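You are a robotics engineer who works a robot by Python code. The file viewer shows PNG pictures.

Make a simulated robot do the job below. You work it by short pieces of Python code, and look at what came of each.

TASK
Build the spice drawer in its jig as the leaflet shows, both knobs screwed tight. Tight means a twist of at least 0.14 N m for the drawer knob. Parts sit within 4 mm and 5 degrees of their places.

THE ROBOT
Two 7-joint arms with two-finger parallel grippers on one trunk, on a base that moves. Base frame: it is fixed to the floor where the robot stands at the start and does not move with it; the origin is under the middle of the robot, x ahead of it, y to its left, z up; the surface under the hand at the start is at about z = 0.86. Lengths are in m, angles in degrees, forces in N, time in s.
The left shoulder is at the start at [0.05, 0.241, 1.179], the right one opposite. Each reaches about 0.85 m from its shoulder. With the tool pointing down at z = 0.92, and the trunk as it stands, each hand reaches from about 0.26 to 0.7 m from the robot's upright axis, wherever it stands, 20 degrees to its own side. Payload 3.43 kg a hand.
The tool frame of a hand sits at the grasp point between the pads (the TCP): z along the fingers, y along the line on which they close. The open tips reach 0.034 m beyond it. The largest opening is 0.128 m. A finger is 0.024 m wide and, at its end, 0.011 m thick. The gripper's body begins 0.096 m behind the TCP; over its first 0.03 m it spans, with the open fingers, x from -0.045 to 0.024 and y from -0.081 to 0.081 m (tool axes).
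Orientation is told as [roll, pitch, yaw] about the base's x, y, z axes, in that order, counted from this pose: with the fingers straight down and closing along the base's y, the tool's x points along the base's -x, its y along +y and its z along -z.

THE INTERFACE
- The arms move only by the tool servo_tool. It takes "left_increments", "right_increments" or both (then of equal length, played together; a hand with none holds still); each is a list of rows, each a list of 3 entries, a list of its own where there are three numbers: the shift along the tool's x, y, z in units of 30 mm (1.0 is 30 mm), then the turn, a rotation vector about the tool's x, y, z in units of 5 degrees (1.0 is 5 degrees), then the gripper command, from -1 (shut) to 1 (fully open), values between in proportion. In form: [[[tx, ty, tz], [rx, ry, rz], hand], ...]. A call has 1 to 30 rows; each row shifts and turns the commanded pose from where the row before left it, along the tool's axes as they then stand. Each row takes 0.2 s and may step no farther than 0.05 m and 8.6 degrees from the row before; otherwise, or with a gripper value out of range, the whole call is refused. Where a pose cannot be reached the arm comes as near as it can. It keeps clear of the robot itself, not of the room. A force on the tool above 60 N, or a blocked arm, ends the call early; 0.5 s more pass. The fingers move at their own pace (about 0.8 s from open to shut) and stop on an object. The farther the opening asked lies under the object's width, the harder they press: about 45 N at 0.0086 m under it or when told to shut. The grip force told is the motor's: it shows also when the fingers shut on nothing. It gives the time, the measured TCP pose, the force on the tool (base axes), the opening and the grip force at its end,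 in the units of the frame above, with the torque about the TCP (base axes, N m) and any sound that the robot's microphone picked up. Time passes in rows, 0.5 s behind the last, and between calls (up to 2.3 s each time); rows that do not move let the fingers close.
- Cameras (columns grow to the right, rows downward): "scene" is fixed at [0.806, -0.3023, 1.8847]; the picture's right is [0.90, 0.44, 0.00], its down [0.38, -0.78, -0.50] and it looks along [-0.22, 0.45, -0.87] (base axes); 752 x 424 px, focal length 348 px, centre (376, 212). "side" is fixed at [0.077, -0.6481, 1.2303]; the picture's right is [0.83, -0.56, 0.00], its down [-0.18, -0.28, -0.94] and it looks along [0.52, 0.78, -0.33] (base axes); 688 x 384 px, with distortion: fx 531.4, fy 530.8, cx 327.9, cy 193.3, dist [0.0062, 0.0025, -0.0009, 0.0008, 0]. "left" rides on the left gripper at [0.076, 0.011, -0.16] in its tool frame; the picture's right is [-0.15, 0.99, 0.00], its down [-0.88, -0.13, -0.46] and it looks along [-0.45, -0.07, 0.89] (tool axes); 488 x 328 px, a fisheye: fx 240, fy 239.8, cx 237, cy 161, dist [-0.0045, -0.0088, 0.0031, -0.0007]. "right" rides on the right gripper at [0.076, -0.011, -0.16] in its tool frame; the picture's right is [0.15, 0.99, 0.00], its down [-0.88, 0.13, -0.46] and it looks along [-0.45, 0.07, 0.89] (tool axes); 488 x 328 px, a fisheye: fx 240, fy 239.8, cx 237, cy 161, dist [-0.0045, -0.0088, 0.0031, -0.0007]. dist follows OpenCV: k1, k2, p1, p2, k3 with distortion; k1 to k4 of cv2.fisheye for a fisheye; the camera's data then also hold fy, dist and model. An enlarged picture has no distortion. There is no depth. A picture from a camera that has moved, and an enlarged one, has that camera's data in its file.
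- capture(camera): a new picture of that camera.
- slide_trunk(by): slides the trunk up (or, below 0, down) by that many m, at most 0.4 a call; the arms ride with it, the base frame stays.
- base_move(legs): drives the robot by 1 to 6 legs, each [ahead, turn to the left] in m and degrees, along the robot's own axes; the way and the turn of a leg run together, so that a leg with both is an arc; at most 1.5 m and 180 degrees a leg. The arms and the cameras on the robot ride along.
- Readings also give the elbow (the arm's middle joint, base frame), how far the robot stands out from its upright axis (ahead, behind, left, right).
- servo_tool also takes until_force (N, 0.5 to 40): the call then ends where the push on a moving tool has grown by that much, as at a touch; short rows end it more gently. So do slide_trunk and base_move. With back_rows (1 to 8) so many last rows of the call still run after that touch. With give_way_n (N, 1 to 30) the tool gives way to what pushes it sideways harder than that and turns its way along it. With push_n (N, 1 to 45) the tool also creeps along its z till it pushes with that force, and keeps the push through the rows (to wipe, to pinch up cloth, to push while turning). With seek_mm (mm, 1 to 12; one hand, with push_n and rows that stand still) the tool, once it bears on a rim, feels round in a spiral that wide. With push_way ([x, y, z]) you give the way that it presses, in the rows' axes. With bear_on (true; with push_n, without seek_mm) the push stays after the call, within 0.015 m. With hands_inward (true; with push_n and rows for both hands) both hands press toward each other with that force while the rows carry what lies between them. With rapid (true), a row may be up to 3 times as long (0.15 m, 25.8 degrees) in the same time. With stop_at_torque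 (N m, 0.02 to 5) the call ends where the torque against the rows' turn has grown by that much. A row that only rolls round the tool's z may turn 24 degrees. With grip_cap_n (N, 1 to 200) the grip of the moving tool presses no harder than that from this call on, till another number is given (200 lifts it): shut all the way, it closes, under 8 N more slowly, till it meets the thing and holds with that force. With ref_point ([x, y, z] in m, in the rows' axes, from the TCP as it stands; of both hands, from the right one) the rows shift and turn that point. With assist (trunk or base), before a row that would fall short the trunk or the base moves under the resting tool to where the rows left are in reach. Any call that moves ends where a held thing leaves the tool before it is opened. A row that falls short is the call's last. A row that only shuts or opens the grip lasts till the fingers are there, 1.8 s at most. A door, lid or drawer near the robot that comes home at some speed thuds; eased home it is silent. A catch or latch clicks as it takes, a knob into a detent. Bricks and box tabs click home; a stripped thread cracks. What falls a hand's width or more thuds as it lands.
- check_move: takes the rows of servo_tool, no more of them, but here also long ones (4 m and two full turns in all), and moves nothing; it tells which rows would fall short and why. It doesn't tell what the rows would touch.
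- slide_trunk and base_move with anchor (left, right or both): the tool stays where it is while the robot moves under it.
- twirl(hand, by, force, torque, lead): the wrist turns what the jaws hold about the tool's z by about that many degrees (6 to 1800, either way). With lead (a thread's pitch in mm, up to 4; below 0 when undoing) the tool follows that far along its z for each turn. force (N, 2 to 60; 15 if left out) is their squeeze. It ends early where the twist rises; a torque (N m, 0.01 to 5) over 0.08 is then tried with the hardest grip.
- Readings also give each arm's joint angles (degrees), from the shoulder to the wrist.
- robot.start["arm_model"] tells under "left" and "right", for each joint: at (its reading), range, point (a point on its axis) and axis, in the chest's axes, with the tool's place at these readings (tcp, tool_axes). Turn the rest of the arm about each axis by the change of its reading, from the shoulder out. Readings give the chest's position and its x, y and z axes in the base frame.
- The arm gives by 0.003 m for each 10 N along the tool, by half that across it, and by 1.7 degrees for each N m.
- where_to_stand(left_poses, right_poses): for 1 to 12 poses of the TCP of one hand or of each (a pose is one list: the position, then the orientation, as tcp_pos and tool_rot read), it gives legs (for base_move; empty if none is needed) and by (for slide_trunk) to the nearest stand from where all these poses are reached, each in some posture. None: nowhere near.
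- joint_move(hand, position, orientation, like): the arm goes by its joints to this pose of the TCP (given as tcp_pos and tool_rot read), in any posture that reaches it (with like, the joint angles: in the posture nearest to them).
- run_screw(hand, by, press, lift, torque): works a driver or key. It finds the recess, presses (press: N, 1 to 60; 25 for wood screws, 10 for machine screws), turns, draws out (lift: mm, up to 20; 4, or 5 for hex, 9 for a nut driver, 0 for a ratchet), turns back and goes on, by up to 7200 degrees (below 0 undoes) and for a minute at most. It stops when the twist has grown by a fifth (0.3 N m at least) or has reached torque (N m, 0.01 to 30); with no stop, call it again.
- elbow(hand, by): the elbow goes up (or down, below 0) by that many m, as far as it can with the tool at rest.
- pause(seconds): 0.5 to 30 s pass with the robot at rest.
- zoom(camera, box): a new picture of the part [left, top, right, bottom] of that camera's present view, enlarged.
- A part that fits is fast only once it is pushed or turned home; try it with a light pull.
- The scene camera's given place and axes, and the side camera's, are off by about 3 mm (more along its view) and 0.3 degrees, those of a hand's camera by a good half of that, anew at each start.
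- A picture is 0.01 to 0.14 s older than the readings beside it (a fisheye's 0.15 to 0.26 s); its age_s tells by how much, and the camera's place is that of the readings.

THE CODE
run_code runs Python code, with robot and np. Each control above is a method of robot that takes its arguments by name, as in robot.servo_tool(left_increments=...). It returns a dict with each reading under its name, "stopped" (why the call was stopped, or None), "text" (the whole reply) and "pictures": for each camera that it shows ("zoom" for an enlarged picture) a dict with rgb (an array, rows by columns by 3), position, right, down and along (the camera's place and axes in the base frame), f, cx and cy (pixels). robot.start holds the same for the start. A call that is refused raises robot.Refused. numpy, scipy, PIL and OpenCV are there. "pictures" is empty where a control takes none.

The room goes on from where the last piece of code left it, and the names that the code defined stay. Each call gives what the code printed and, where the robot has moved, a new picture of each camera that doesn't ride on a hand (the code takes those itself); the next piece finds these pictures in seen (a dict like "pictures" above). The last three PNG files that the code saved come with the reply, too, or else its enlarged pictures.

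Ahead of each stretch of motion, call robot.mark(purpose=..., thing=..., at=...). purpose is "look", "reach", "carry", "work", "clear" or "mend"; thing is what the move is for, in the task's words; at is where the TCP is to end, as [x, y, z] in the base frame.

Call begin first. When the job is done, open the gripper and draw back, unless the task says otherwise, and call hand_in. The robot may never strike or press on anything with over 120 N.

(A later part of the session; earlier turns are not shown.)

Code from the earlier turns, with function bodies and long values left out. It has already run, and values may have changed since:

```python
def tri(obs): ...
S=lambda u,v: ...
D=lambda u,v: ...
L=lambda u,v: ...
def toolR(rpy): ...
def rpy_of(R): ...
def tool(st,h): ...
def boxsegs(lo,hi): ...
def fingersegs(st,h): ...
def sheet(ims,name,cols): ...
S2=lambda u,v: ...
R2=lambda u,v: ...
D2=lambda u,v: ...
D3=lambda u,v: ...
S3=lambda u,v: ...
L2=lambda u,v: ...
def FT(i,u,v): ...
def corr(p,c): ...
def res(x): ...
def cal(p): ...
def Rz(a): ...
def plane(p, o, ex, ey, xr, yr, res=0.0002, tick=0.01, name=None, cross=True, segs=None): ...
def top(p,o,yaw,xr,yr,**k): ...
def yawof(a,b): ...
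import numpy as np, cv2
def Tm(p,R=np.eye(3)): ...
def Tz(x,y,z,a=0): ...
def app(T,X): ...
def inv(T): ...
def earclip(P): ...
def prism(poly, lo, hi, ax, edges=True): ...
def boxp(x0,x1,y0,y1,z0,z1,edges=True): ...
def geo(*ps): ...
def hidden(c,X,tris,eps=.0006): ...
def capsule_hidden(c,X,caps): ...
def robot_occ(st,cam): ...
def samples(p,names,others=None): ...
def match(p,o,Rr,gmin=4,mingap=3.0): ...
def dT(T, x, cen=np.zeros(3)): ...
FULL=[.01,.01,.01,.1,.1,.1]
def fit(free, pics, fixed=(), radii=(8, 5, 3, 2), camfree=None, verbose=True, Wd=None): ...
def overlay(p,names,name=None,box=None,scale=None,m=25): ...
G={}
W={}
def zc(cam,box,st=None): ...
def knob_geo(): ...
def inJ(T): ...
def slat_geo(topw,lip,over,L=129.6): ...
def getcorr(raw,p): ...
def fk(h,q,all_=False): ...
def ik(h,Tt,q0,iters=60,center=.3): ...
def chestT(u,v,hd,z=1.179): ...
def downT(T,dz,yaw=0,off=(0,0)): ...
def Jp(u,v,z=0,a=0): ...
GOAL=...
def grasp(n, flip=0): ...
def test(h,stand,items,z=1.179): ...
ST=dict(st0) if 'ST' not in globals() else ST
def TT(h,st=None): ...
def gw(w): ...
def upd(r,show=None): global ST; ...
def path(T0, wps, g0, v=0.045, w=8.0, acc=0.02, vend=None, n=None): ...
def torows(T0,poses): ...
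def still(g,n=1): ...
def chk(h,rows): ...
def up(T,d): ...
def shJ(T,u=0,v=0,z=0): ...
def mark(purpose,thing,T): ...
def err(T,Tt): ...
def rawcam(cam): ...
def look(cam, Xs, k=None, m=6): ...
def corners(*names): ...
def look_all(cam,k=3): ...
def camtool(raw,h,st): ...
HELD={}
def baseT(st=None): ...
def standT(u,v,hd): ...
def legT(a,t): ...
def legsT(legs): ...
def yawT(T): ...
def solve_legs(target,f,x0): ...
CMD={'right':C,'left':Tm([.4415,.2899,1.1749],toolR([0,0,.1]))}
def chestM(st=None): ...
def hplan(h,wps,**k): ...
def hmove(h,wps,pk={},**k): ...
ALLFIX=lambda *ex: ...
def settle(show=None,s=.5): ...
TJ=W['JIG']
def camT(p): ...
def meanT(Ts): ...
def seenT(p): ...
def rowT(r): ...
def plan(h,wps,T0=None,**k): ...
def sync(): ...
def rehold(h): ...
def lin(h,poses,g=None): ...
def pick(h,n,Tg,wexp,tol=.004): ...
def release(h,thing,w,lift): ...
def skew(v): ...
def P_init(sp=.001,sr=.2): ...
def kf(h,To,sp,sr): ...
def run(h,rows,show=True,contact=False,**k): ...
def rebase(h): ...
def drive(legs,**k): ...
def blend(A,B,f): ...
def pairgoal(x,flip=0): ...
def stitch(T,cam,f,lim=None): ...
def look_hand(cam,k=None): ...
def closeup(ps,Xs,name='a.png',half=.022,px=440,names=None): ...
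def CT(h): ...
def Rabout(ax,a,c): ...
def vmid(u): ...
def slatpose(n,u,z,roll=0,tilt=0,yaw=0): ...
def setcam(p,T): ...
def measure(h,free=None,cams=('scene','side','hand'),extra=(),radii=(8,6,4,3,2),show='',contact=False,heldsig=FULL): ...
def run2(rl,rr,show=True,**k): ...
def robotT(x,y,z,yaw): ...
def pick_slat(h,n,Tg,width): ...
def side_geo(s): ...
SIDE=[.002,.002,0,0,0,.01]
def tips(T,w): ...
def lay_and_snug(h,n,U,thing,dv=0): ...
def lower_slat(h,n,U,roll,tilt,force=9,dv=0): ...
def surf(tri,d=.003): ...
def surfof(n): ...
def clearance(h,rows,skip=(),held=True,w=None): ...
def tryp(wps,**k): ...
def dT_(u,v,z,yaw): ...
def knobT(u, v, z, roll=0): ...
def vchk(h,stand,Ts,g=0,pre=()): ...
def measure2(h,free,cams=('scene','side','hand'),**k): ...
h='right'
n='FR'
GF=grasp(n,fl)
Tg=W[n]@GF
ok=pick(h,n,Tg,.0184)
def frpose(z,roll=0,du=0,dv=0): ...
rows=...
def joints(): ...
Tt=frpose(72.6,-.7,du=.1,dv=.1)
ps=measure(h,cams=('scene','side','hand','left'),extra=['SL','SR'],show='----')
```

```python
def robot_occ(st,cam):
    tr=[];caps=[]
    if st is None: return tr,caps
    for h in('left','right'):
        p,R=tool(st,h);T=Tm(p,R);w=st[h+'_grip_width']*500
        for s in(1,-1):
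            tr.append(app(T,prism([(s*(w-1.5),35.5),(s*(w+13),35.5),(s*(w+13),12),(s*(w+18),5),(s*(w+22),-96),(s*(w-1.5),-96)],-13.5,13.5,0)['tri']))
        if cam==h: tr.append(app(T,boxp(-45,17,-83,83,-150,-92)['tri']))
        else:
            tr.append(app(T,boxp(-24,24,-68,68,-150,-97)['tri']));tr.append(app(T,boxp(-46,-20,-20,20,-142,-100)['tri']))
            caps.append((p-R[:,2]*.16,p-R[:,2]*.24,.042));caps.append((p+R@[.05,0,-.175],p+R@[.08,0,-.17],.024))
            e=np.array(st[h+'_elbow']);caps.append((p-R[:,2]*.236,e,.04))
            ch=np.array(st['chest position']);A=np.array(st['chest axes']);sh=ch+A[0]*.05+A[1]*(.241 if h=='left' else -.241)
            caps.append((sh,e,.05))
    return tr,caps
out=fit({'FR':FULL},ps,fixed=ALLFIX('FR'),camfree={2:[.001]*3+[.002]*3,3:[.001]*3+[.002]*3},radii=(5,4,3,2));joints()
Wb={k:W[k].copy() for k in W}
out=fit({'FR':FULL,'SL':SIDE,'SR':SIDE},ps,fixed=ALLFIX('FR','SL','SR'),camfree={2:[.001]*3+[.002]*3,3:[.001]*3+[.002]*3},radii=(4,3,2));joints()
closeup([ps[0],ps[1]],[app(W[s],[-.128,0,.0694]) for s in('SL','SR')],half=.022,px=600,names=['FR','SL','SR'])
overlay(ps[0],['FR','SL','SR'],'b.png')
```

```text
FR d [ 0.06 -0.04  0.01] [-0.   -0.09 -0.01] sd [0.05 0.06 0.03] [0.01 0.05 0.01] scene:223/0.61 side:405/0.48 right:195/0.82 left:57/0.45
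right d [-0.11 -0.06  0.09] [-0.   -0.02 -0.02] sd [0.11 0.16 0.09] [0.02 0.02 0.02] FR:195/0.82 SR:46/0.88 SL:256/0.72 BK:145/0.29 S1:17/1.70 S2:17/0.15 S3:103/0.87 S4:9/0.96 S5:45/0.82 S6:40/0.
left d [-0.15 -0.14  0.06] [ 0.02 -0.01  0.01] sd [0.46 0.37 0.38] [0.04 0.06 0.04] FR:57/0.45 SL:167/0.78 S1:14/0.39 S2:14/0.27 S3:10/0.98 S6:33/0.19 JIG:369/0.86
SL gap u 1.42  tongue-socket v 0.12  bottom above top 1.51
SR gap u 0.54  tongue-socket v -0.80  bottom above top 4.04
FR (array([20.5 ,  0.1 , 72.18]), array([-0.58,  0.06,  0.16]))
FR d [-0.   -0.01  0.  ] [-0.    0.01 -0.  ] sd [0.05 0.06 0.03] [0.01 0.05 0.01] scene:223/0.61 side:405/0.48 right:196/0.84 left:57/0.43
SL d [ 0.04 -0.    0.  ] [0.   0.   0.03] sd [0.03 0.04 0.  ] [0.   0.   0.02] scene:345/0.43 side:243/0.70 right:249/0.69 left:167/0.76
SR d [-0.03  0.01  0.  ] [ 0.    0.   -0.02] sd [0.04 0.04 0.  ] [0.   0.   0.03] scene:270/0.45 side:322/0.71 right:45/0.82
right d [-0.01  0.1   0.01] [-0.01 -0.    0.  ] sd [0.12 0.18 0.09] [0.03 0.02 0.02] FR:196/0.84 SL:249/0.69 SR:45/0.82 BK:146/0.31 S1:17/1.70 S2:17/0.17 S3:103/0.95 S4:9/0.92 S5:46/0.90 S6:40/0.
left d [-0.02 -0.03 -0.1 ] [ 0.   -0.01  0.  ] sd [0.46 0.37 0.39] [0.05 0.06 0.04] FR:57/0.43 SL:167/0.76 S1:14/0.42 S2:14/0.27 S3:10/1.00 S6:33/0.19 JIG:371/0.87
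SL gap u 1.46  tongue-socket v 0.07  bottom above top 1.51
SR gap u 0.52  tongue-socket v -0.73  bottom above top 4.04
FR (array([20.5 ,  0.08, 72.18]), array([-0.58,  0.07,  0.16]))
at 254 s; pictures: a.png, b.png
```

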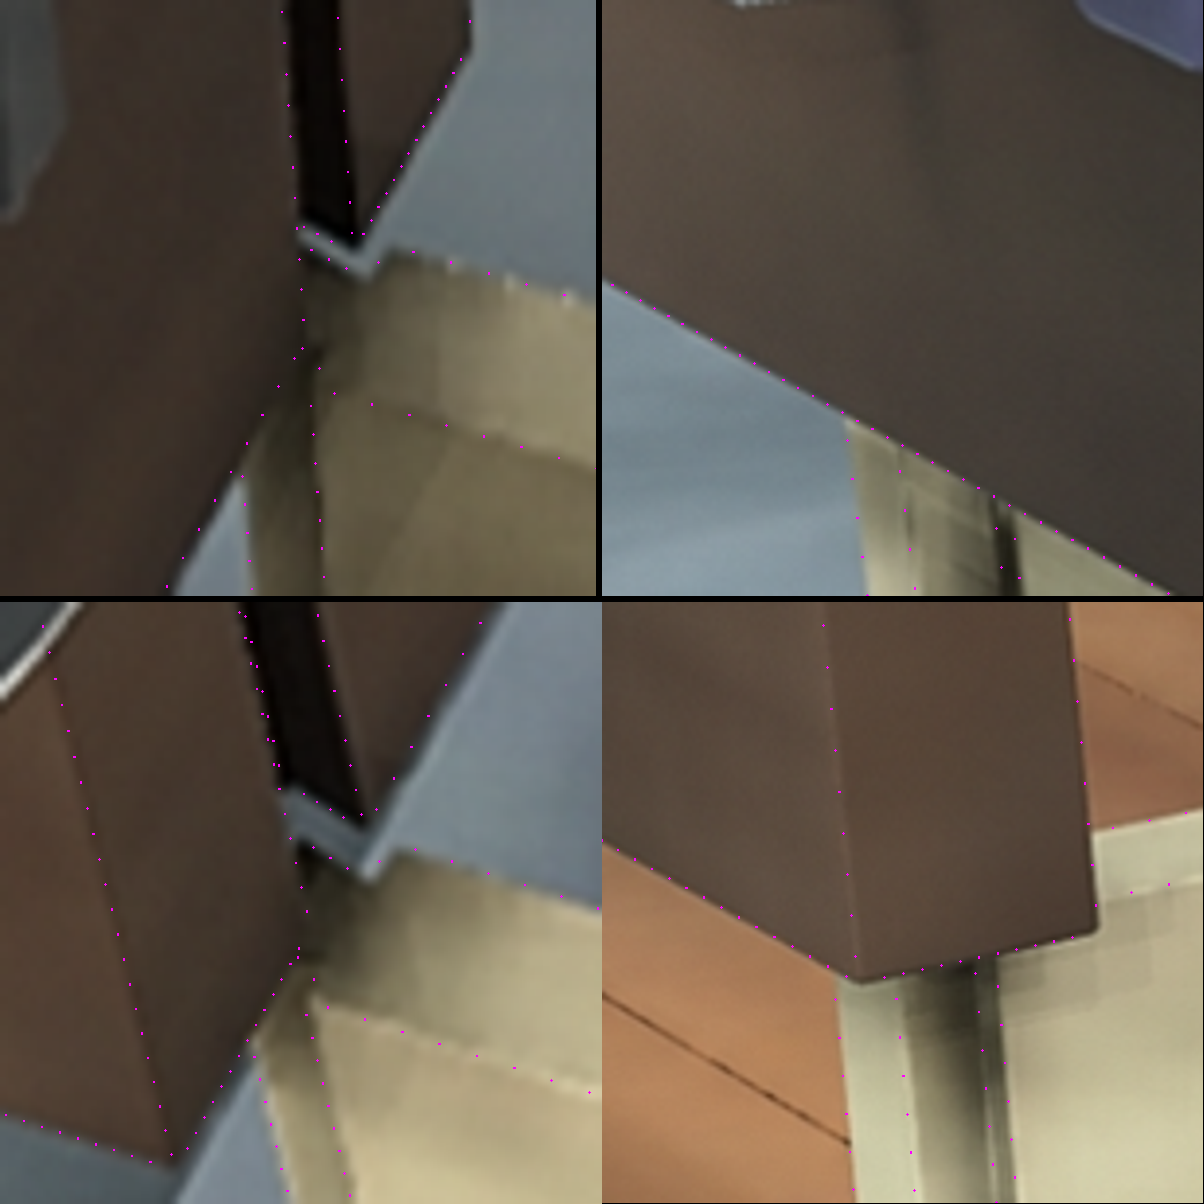

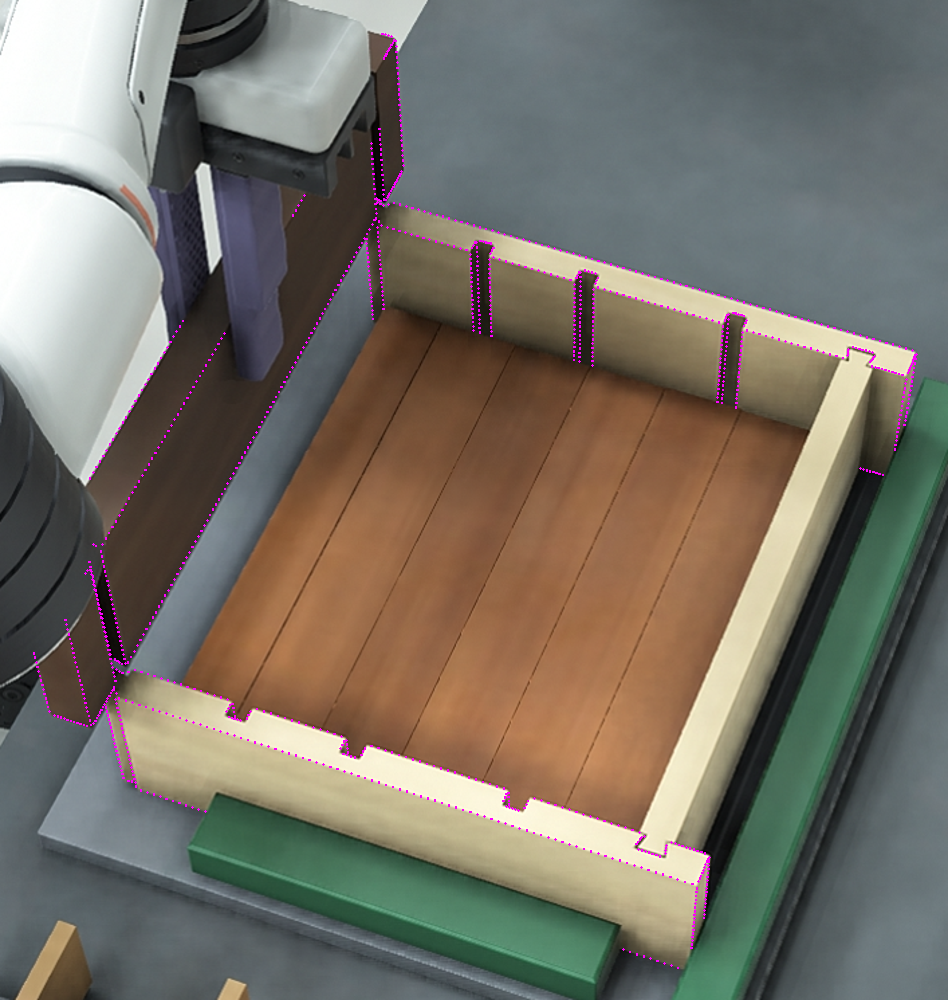

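```python
W['SL']=Wb['SL'];W['SR']=Wb['SR'];rehold(h)
def fp(z,v,roll,u=20.4,yaw=-.04): return Jp(u,v,z,yaw)@Rabout('x',roll,[0,0,0])
poses=[fp(71.4,.08,-.62),fp(70.4,.05,-.62),fp(69.5,-.2,-.62),fp(68.8,-.55,-.62),fp(68.0,-.6,-.6),fp(67,-.6,-.55),fp(65.5,-.55,-.45),fp(63,-.5,-.3),fp(59,-.45,-.12),fp(54,-.4,0)]
poses+=[fp(z,-.4,0,20.6) for z in(49,44,39,34,29,24,19,14,9,5,3,1.5,0,-1.5,-3)]
rows=lin(h,poses);r=chk(h,rows)
if 'every row' in r['text']:
    r=run(h,rows,until_force=7,contact=True);print(inJ(W[n]))
    ps=measure(h,cams=('scene','side','hand','left'),extra=['SL','SR'],show='abc-',contact=True);joints()
```

```text
25 rows: every row is in reach
t 256.4 right [0.3405, 0.3451, 1.0168] [0.2, -0.7, -85.4] F [0.3, 0.0, -3.2] M [-0.09, -0.04, 0.07] w 0.0184 44.7 q [107.6, 41.5, -91.9, 129.9, -73.6, 89.9, 16.6]
STOPPED stopped in row 10 (right hand): the force on the tool changed by as much as was asked; the commanded pose now lies on the row's line, as far along as the tool got
  > right joints allow a turn about the tool's z of: [160.0, -190.0]
  > stops so far: 1
  > stopped in row 10 (right hand): the force on the tool changed by as much as was asked; the commanded pose now lies on the row's line, as far along as the tool got
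  reading - aim [ 0.74  0.52 -0.01] [-0.32 -0.02 -0.05]
(array([20.4 , -0.35, 63.28]), array([-0.12,  0.  , -0.04]))
FR d [-0.2  -0.49  0.2 ] [-0.26 -0.09 -0.21] sd [0.05 0.06 0.03] [0.01 0.05 0.01] scene:285/0.59 side:403/0.47 right:199/0.93 left:60/0.47
right d [-0.39 -0.07  0.33] [-0.03 -0.08 -0.05] sd [0.12 0.15 0.09] [0.02 0.02 0.02] FR:199/0.93 SR:42/0.72 SL:251/0.80 BK:127/0.23 S1:12/1.10 S2:16/0.30 S3:102/0.80 S4:10/1.41 S5:41/1.04 S6:37/0
left d [-0.19 -0.42  0.24] [0.04 0.   0.03] sd [0.46 0.38 0.39] [0.05 0.06 0.04] FR:60/0.47 SL:152/0.78 S1:11/0.58 S2:10/0.55 S3:10/1.17 S6:32/0.23 JIG:377/0.91
right seen - aim [0.08 1.25 1.  ] [-0.35 -0.03  0.04]
left seen - aim [-0.07  0.01 -1.26] [-0.18 -0.11  0.04]
FR to goal [-0.23  0.16 64.77] [-0.78 -0.01 -0.18]
SL gap u 0.79  tongue-socket v 0.26  bottom above top -6.29
SR gap u 1.67  tongue-socket v -0.65  bottom above top -2.77
FR (array([20.25, -0.07, 64.87]), array([-0.78, -0.01, -0.2 ]))
at 257 s; pictures: scene, side, a.png, b.png, c.png
```

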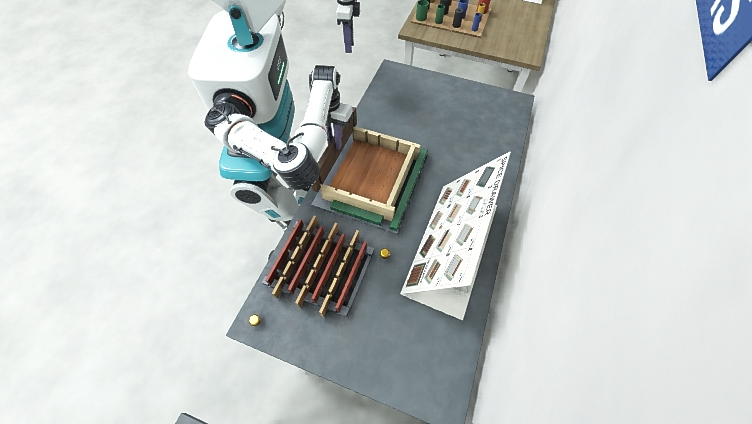

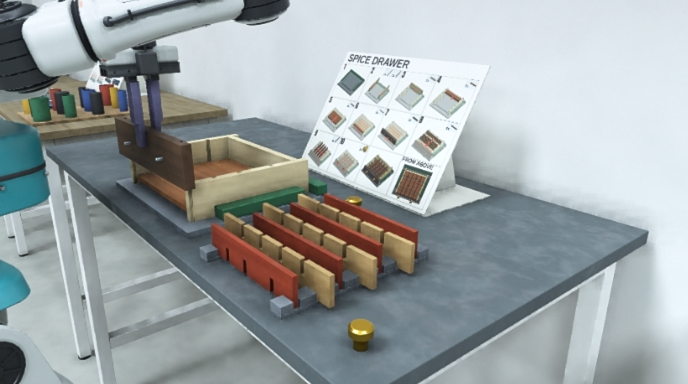

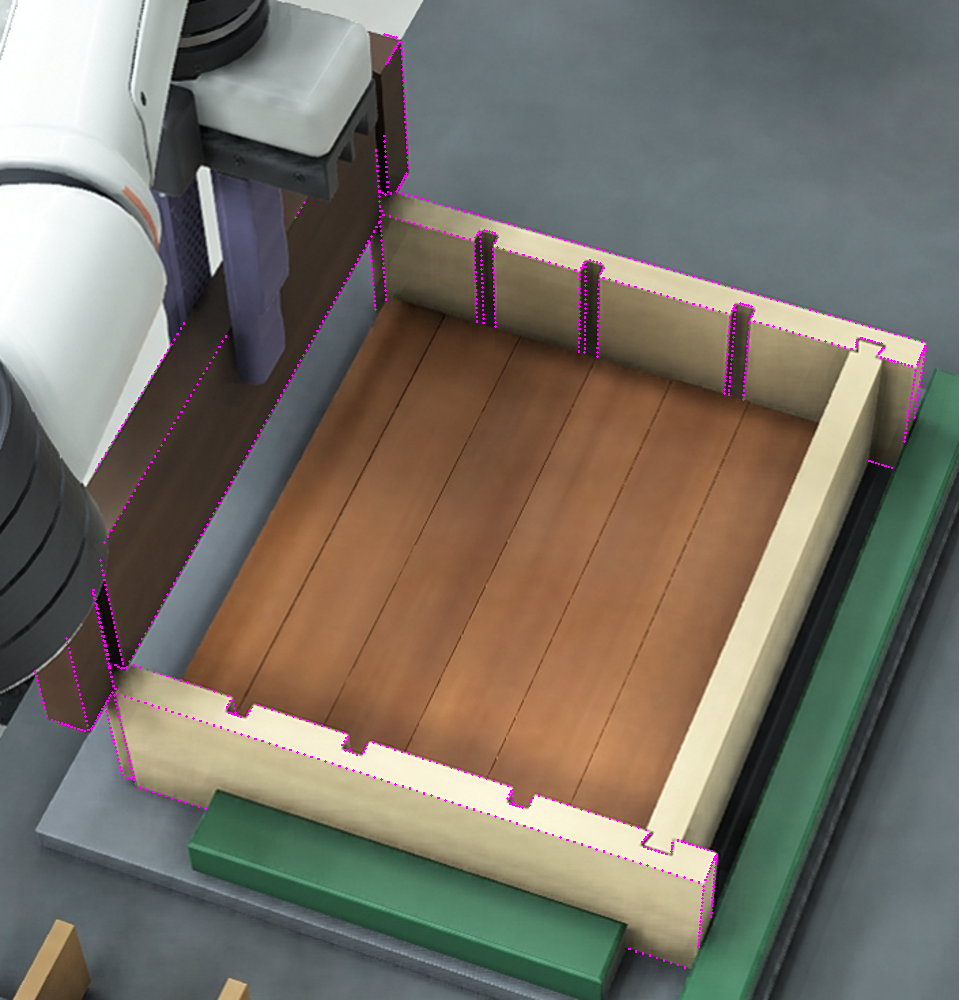

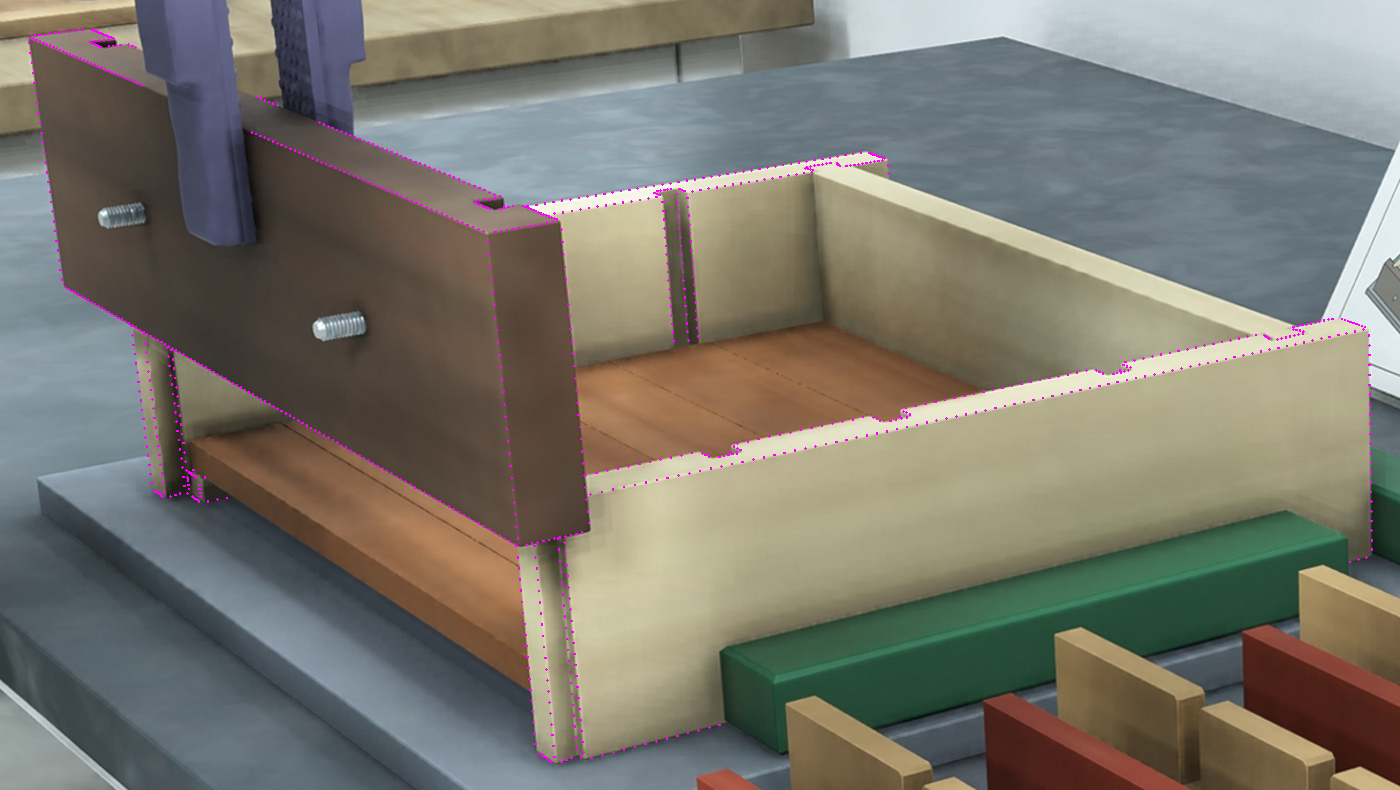

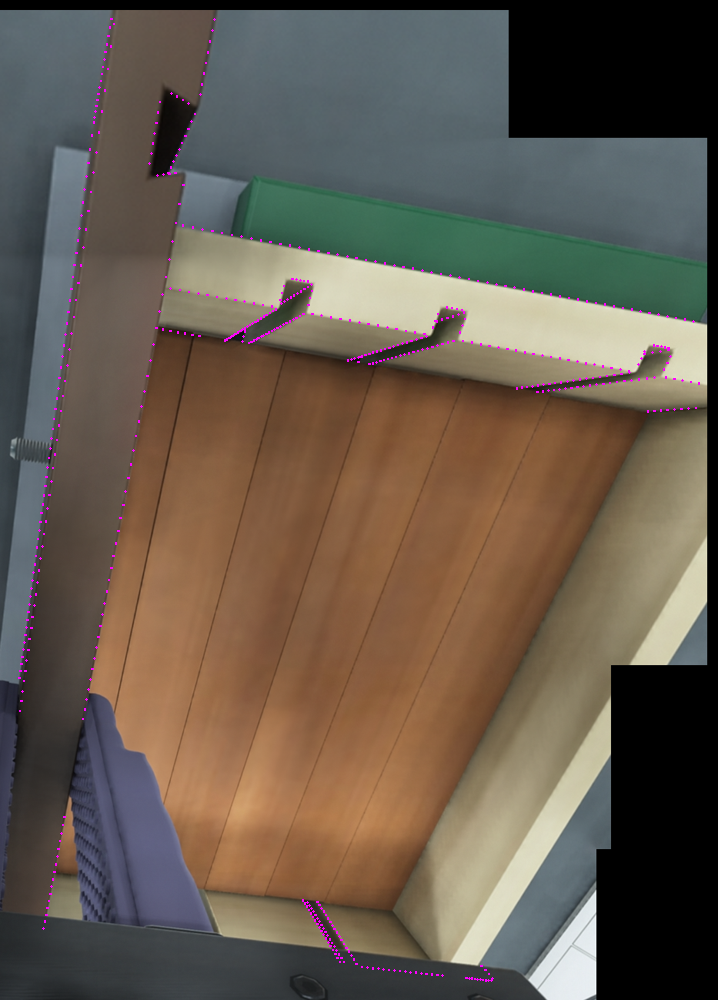

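```python
poses=[fp(65.4,-.4,-.78,20.9,-.05),fp(65.4,-.65,-.78,21.4,.06),fp(65.0,-.7,-.76,21.5,.06),fp(64,-.7,-.72,21.5,.06),fp(62.5,-.65,-.65,21.4,.05),fp(60.5,-.5,-.55,21.3,.03),fp(57,-.3,-.45,21.2,0),fp(53,-.1,-.38,21.1,0)]
poses+=[fp(z,0,-.35,21.0,0) for z in(48,43,38,33,28,23,18,13,9,6,4,2.5,1,-.5,-2)]
rows=lin(h,poses);r=chk(h,rows)
if 'every row' in r['text']:
    r=run(h,rows,until_force=7,contact=True);print(inJ(W[n]))
    ps=measure(h,cams=('scene','side','hand','left'),extra=['SL','SR'],show='abc-',contact=True);joints();print(ST['right_mean force'],ST['right_ft_torque'])
```

```text
23 rows: every row is in reach
t 261.8 right [0.3401, 0.3446, 0.9529] [0.1, 0.1, -85.2] F [-1.3, 2.3, 2.8] M [-0.07, 0.11, 0.06] w 0.0184 45.4 q [99.6, 42.3, -97.7, 132.2, -85.7, 84.3, 17.8]
  > right joints allow a turn about the tool's z of: [150.0, -190.0]
  > stops so far: 1
  reading - aim [-0.46  0.59  2.96] [ 0.05  0.07 -0.05]
(array([21.,  0., -2.]), array([-0.35,  0.  , -0.  ]))
FR d [-0.33 -0.6  -0.9 ] [-0.01  0.06 -0.14] sd [0.05 0.06 0.04] [0.01 0.05 0.01] scene:152/0.51 side:401/0.39 right:174/0.99 left:126/0.46
right d [-0.4  -0.17  0.31] [-0.04 -0.09 -0.1 ] sd [0.14 0.13 0.11] [0.03 0.03 0.03] FR:174/0.99 SL:173/0.95 S1:1/1.46 S2:4/1.24 S3:43/1.14 S4:1/2.53 S5:1/2.55 JIG:102/0.86
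left d [ 0.12 -0.28 -0.52] [ 0.04 -0.03 -0.02] sd [0.51 0.39 0.36] [0.05 0.06 0.04] FR:126/0.46 SL:113/0.26 S1:9/0.47 S2:9/0.33 S3:10/1.08 JIG:374/0.90
right seen - aim [-0.03  0.32  2.68] [ 0.45 -0.04  0.01]
left seen - aim [-1.17 -0.04  0.83] [ 0.03 -0.07  0.07]
FR to goal [0.16 0.44 0.08] [ 0.05  0.13 -0.06]
SL gap u 0.56  tongue-socket v 0.09  bottom above top -68.99
SR gap u 0.82  tongue-socket v -0.84  bottom above top -69.49
FR (array([20.63,  0.21,  0.18]), array([ 0.05,  0.13, -0.08]))
[-1.29, 2.09, 2.84] [-0.21, 0.09, 0.08]
at 262 s; pictures: scene, side, a.png, b.png, c.png
```

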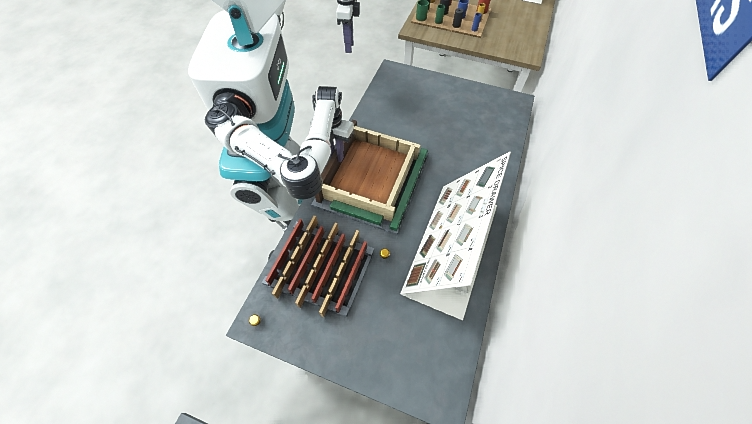

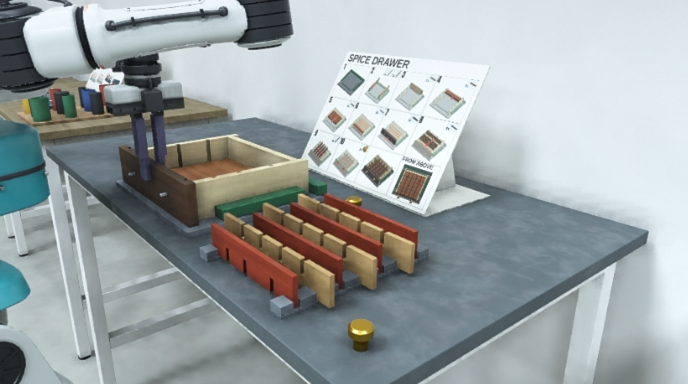

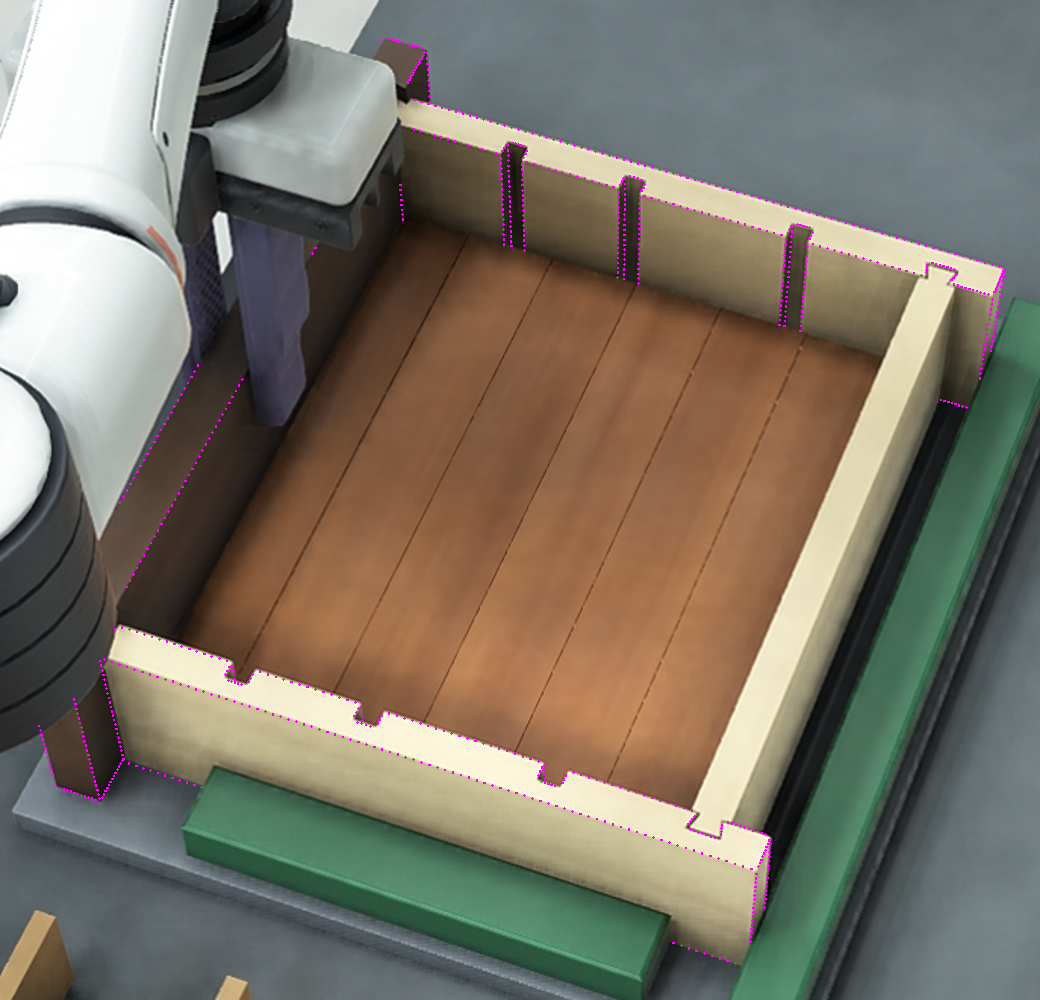

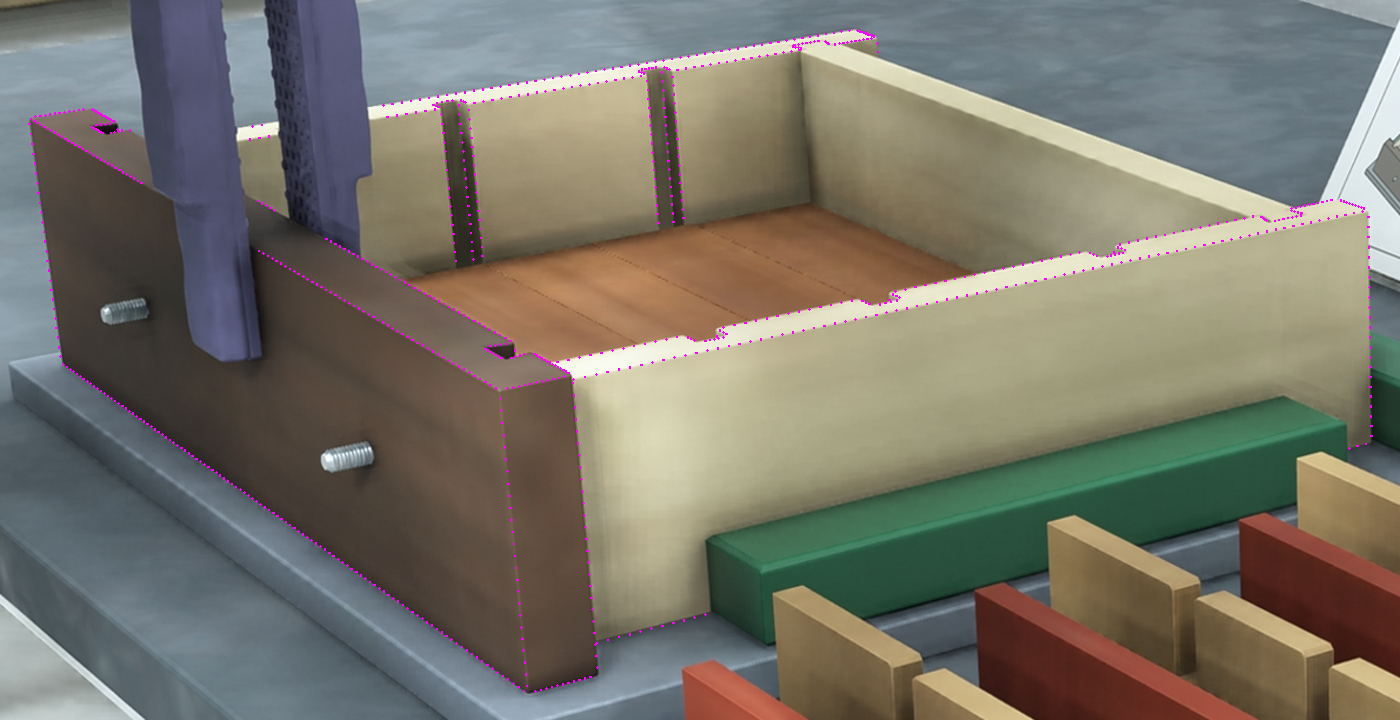

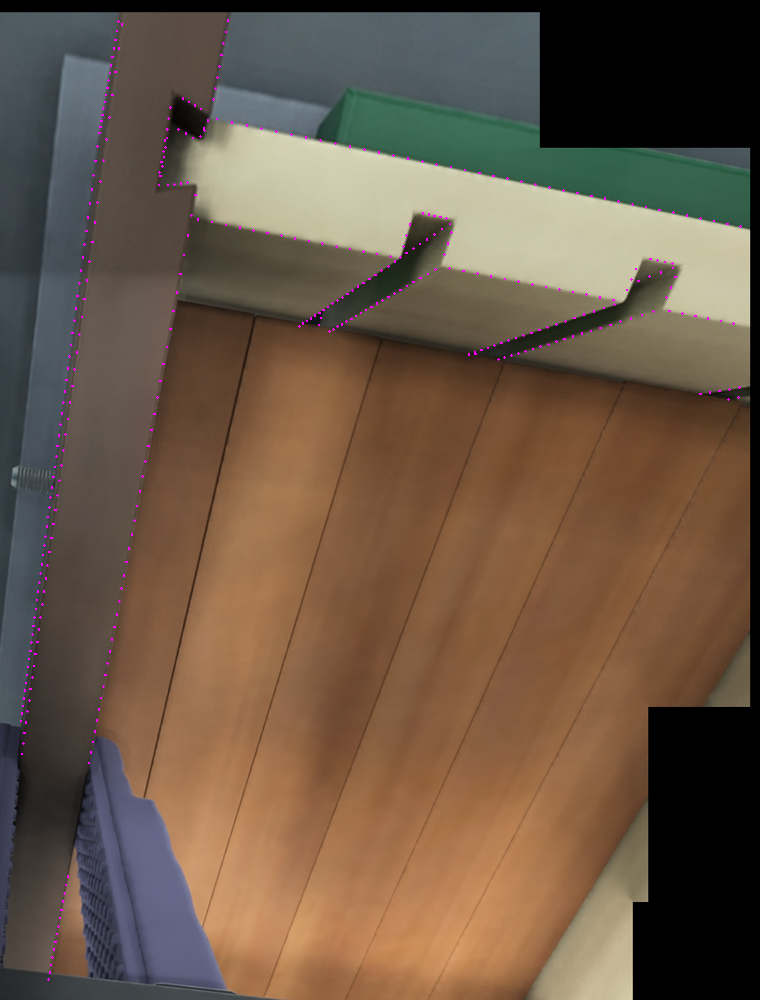

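```python
V=np.unique(np.round(G['SL']['tri'].reshape(-1,3)*1000,2),axis=0);print(V[(V[:,2]>60)&(V[:,0]>-110)][:,:2].tolist())
V=np.unique(np.round(G['C3']['tri'].reshape(-1,3)*1000,2),axis=0);print(V[V[:,0]>0].tolist())
V=np.unique(np.round(G['L1']['tri'].reshape(-1,3)*1000,2),axis=0);print(V[V[:,1]>0].tolist())
W['FR']=Jp(20.65,.2,.1,-.08)
r=release(h,'drawer front',.030,.05)
n='C3';Tg=W[n]@grasp(n,1);print(inJ(Tg));g=gw(.020)
T0=CMD[h].copy()
rows=plan(h,[(up(T0,.065),.022,None),(up(Tg,.085),.04,g),(up(Tg,.033),0,g)]);r=chk(h,rows);clearance(h,rows)
if 'every row' in r['text']:
    mark('reach','first cross divider',Tg);r=run(h,rows)
    ps=measure(h,free={n:FULL},extra=['L3','L4'],show='a-b');print(inJ(W[n]))
```

```text
[[-79.5, -7.5], [-79.5, 0.0], [-70.5, -7.5], [-70.5, 0.0], [-29.5, -7.5], [-29.5, 0.0], [-20.5, -7.5], [-20.5, 0.0], [40.5, -7.5], [40.5, 0.0], [49.5, -7.5], [49.5, 0.0], [96.0, 0.0], [97.85, -7.5], [107.15, -7.5], [109.0, 0.0], [125.0, -7.5], [125.0, 7.5]]
[[3.95, -136.5, 0.0], [3.95, -136.5, 45.7], [3.95, -83.4, 45.7], [3.95, -82.4, 22.7], [3.95, -82.4, 44.7], [3.95, -73.6, 22.7], [3.95, -73.6, 44.7], [3.95, -72.6, 45.7], [3.95, -31.4, 45.7], [3.95, -30.4, 22.7], [3.95, -30.4, 44.7], [3.95, -21.6, 22.7], [3.95, -21.6, 44.7], [3.95, -20.6, 45.7], [3.95, 20.6, 45.7], [3.95, 21.6, 22.7], [3.95, 21.6, 44.7], [3.95, 30.4, 22.7], [3.95, 30.4, 44.7], [3.95, 31.4, 45.7], [3.95, 72.6, 45.7], [3.95, 73.6, 22.7], [3.95, 73.6, 44.7], [3.95, 82.4, 22.7], [3.95, 82.4, 44.7], [3.95, 83.4, 45.7], [3.95, 136.5, 0.0], [3.95, 136.5, 45.7]]
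[[-109.0, 3.95, 0.0], [-109.0, 3.95, 45.7], [-65.4, 3.95, 0.0], [-64.4, 3.95, 1.0], [-64.4, 3.95, 23.0], [-55.6, 3.95, 1.0], [-55.6, 3.95, 23.0], [-54.6, 3.95, 0.0], [-15.4, 3.95, 0.0], [-14.4, 3.95, 1.0], [-14.4, 3.95, 23.0], [-5.6, 3.95, 1.0], [-5.6, 3.95, 23.0], [-4.6, 3.95, 0.0], [54.6, 3.95, 0.0], [55.6, 3.95, 1.0], [55.6, 3.95, 23.0], [64.4, 3.95, 1.0], [64.4, 3.95, 23.0], [65.4, 3.95, 0.0], [109.0, 3.95, 0.0], [109.0, 3.95, 45.7]]
t 263.5 right [0.3401, 0.3444, 0.953] [0.1, 0.1, -85.2] F [-0.6, 0.6, 0.0] M [0.02, -0.01, -0.02] w 0.0295 0.1 q [99.6, 42.2, -97.6, 132.3, -85.7, 84.3, 17.9]
  > right joints allow a turn about the tool's z of: [150.0, -190.0]
  > stops so far: 1
  reading - aim [-0.48  0.39  3.06] [ 0.05  0.07 -0.05]
(array([ 194.98, -370.41,   53.5 ]), array([180.  ,   0.  ,  89.98]))
14 rows: every row is in reach
  clear: finger-FR 5@2, finger-C3 13@14, finger-L3 17@14, finger-L4 17@14
t 267.1 right [0.5454, -0.0083, 0.9579] [0.0, 0.1, -85.2] F [0.1, -0.4, -0.2] M [0.01, 0.0, 0.0] w 0.0204 0.0 q [94.4, 91.6, -91.5, 97.2, -89.6, 92.8, -65.9]
  > right joints allow a turn about the tool's z of: [230.0, -100.0]
  > stops so far: 1
  reading - aim [-1.15 -0.1  -0.14] [ 0.1  -0.   -0.28]
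C3 d [ 0.06 -0.06  0.  ] [ 0.01 -0.06  0.01] sd [0.05 0.03 0.03] [0.02 0.07 0.01] scene:265/0.21 side:285/0.49 right:262/0.46
right d [ 0.04 -0.07  0.01] [0.02 0.01 0.  ] sd [0.08 0.09 0.05] [0.02 0.02 0.01] C3:262/0.46 C1:330/0.48 C2:364/0.41 L1:255/0.45 L2:280/0.42 L3:123/0.52 L4:133/0.20 JIG:48/2.07
right seen - aim [-0.85 -0.45 -0.04] [ 0.17  0.01 -0.24]
C3 to goal [  -5.46 -370.48  -23.29] [ 0.01 -0.06 -0.01]
(array([ 195.04, -370.48,   -6.19]), array([ 0.01, -0.06, -0.01]))
at 268 s; pictures: scene, side, a.png, b.png
```

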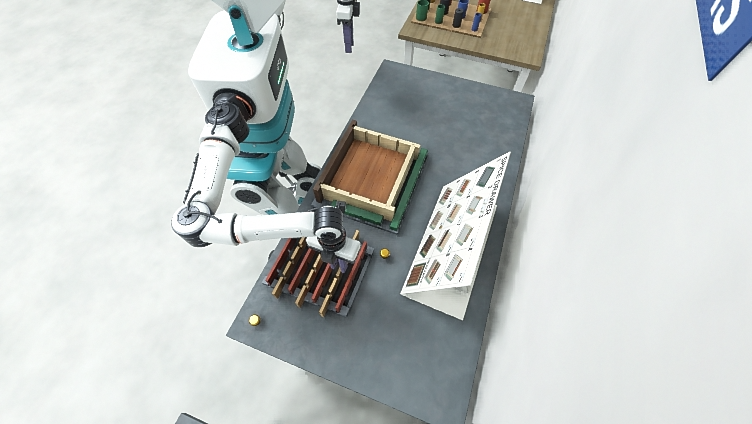

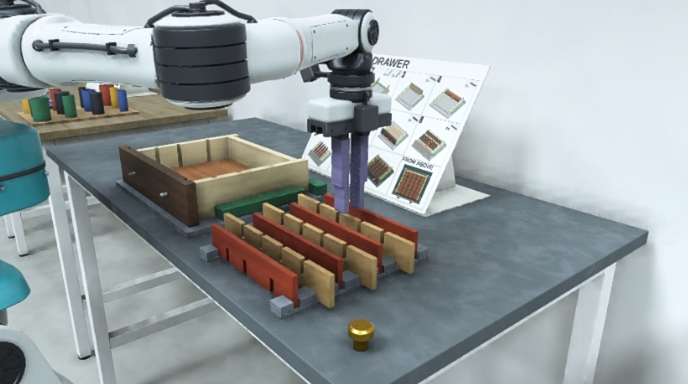

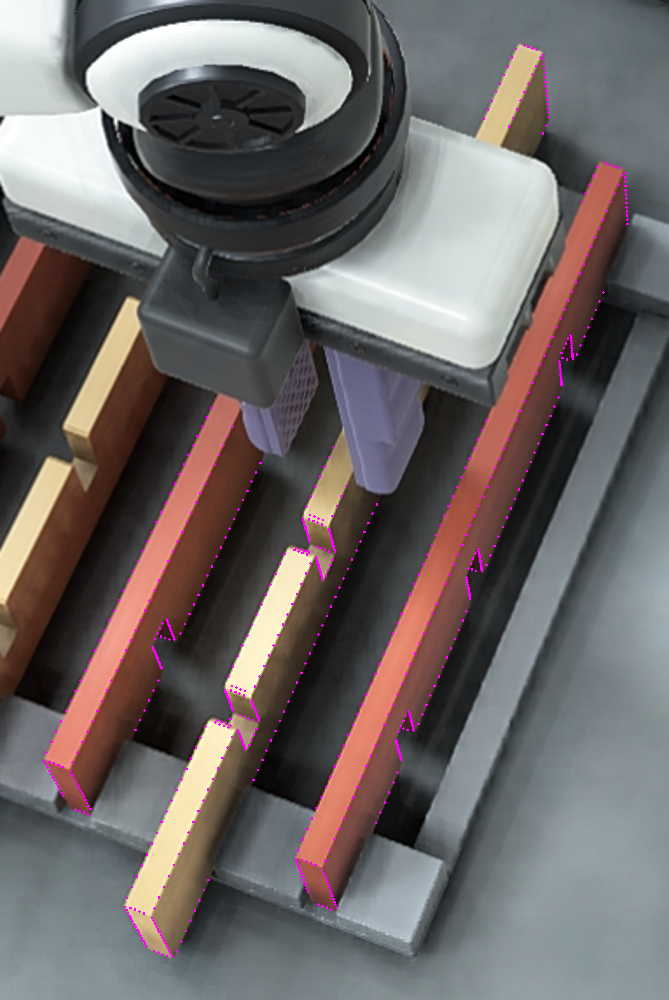

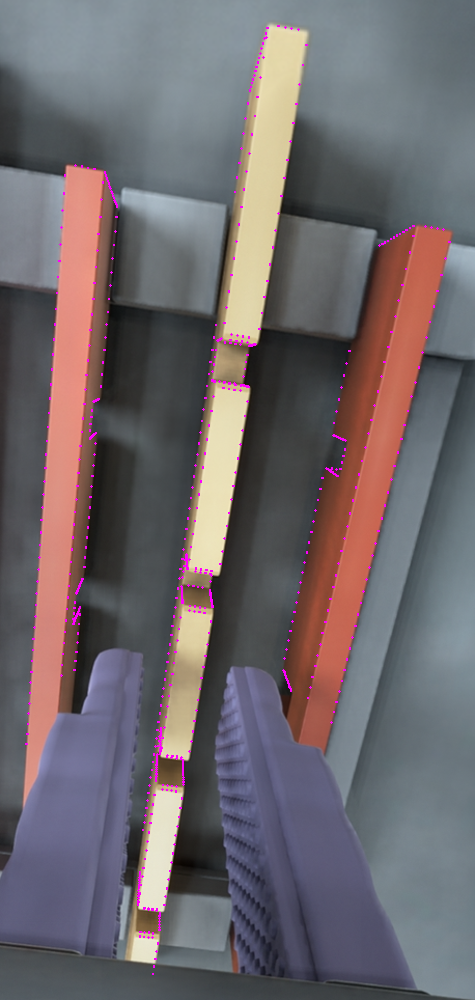

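```python
ps=measure(h,free={'SL':SIDE,'SR':SIDE,'FR':SIDE},cams=('scene','side','left'),extra=['BK'],show='a--')
for k in('SL','SR','FR'): print(k,inJ(W[k]))
GX={'C3':.045,'C2':-.025,'C1':-.075}
def crossgoal(n):
    T=pairgoal(GX[n]);T[2,3]=TJ[2,3]+.0175;GOAL[n]=T;return T
def gp(n,z,roll=0,du=0,dv=0,yaw=0): return shJ(GOAL[n],du,dv,z-17.5)@Tz(0,0,0,yaw)@Rabout('x',roll,[0,0,0])
def cj(n):
    o=[]
    for s,sg in(('SL',1),('SR',-1)):
        d=app(inv(W[s])@W[n],[0,sg*.1365,0])*1000;o.append([d[0]-GX[n]*1000,-sg*d[1],d[2]-69.4])
        print(s,'du %.2f  end gap %.2f  above top %.2f'%tuple(o[-1]),end=' | ')
    print(*inJ(W[n]));return np.array(o)
crossgoal(n);Tg=W[n]@grasp(n,1)
ok=pick(h,n,Tg,.0079)
if ok:
    rows=hplan(h,[(up(W[n],.018),.006),(up(W[n],.105),.03),(gp(n,100),.014),(gp(n,79,-.8),0)]);r=chk(h,rows);clearance(h,rows)
```

```text
SL d [-0.09  0.2   0.  ] [ 0.    0.   -0.16] sd [0.03 0.05 0.  ] [0.   0.   0.04] scene:356/0.45 side:319/0.45 left:114/0.38
SR d [-0.16  0.5   0.  ] [ 0.    0.   -0.24] sd [0.06 0.05 0.  ] [0.   0.   0.03] scene:247/0.34 side:221/0.42
FR d [0.31 0.09 0.  ] [0.   0.   0.04] sd [0.03 0.06 0.  ] [0.   0.   0.01] scene:358/0.38 side:473/0.38 left:127/0.39
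left d [-0.23  0.19  0.56] [-0.02 -0.    0.01] sd [0.48 0.38 0.36] [0.04 0.06 0.04] SL:114/0.38 FR:127/0.39 S1:14/0.85 S2:14/0.75 S3:10/1.04 JIG:408/0.91
left seen - aim [-0.63 -0.22  0.36] [ 0.04 -0.11  0.03]
SL to goal [-0.04 -0.18 -0.22] [ 0.    0.   -0.26]
SR to goal [-0.19  0.16  0.02] [ 0.    0.   -0.26]
FR to goal [0.49 0.49 0.  ] [ 0.    0.   -0.01]
SL (array([155.46, 137.72,  -0.12]), array([ 0.  ,  0.  , -0.26]))
SR (array([ 155.31, -137.74,    0.12]), array([ 0.  ,  0.  , -0.26]))
FR (array([20.96,  0.26,  0.1 ]), array([ 0.  ,  0.  , -0.04]))
span 275.4607133933871
t 269.4 right [0.5463, -0.0088, 0.9253] [-0.1, 0.1, -85.2] F [1.1, 0.1, 0.0] M [0.01, -0.05, 0.0] w 0.0072 44.9 q [90.7, 91.3, -93.9, 96.9, -90.3, 86.9, -66.0]
  > right joints allow a turn about the tool's z of: [230.0, -100.0]
  > stops so far: 1
  reading - aim [-0.29 -0.6   0.25] [ 0.09  0.16 -0.29]
grip 0.0072 True
14 rows: every row is in reach
  clear: part-RACK 0@1, part-SL 8@14, part-TABLE 10@1, part-SR 11@14, finger-L3 18@1, finger-L4 19@1, part-L4 29@2, part-L3 29@1
at 269 s; pictures: scene, side, a.png
```

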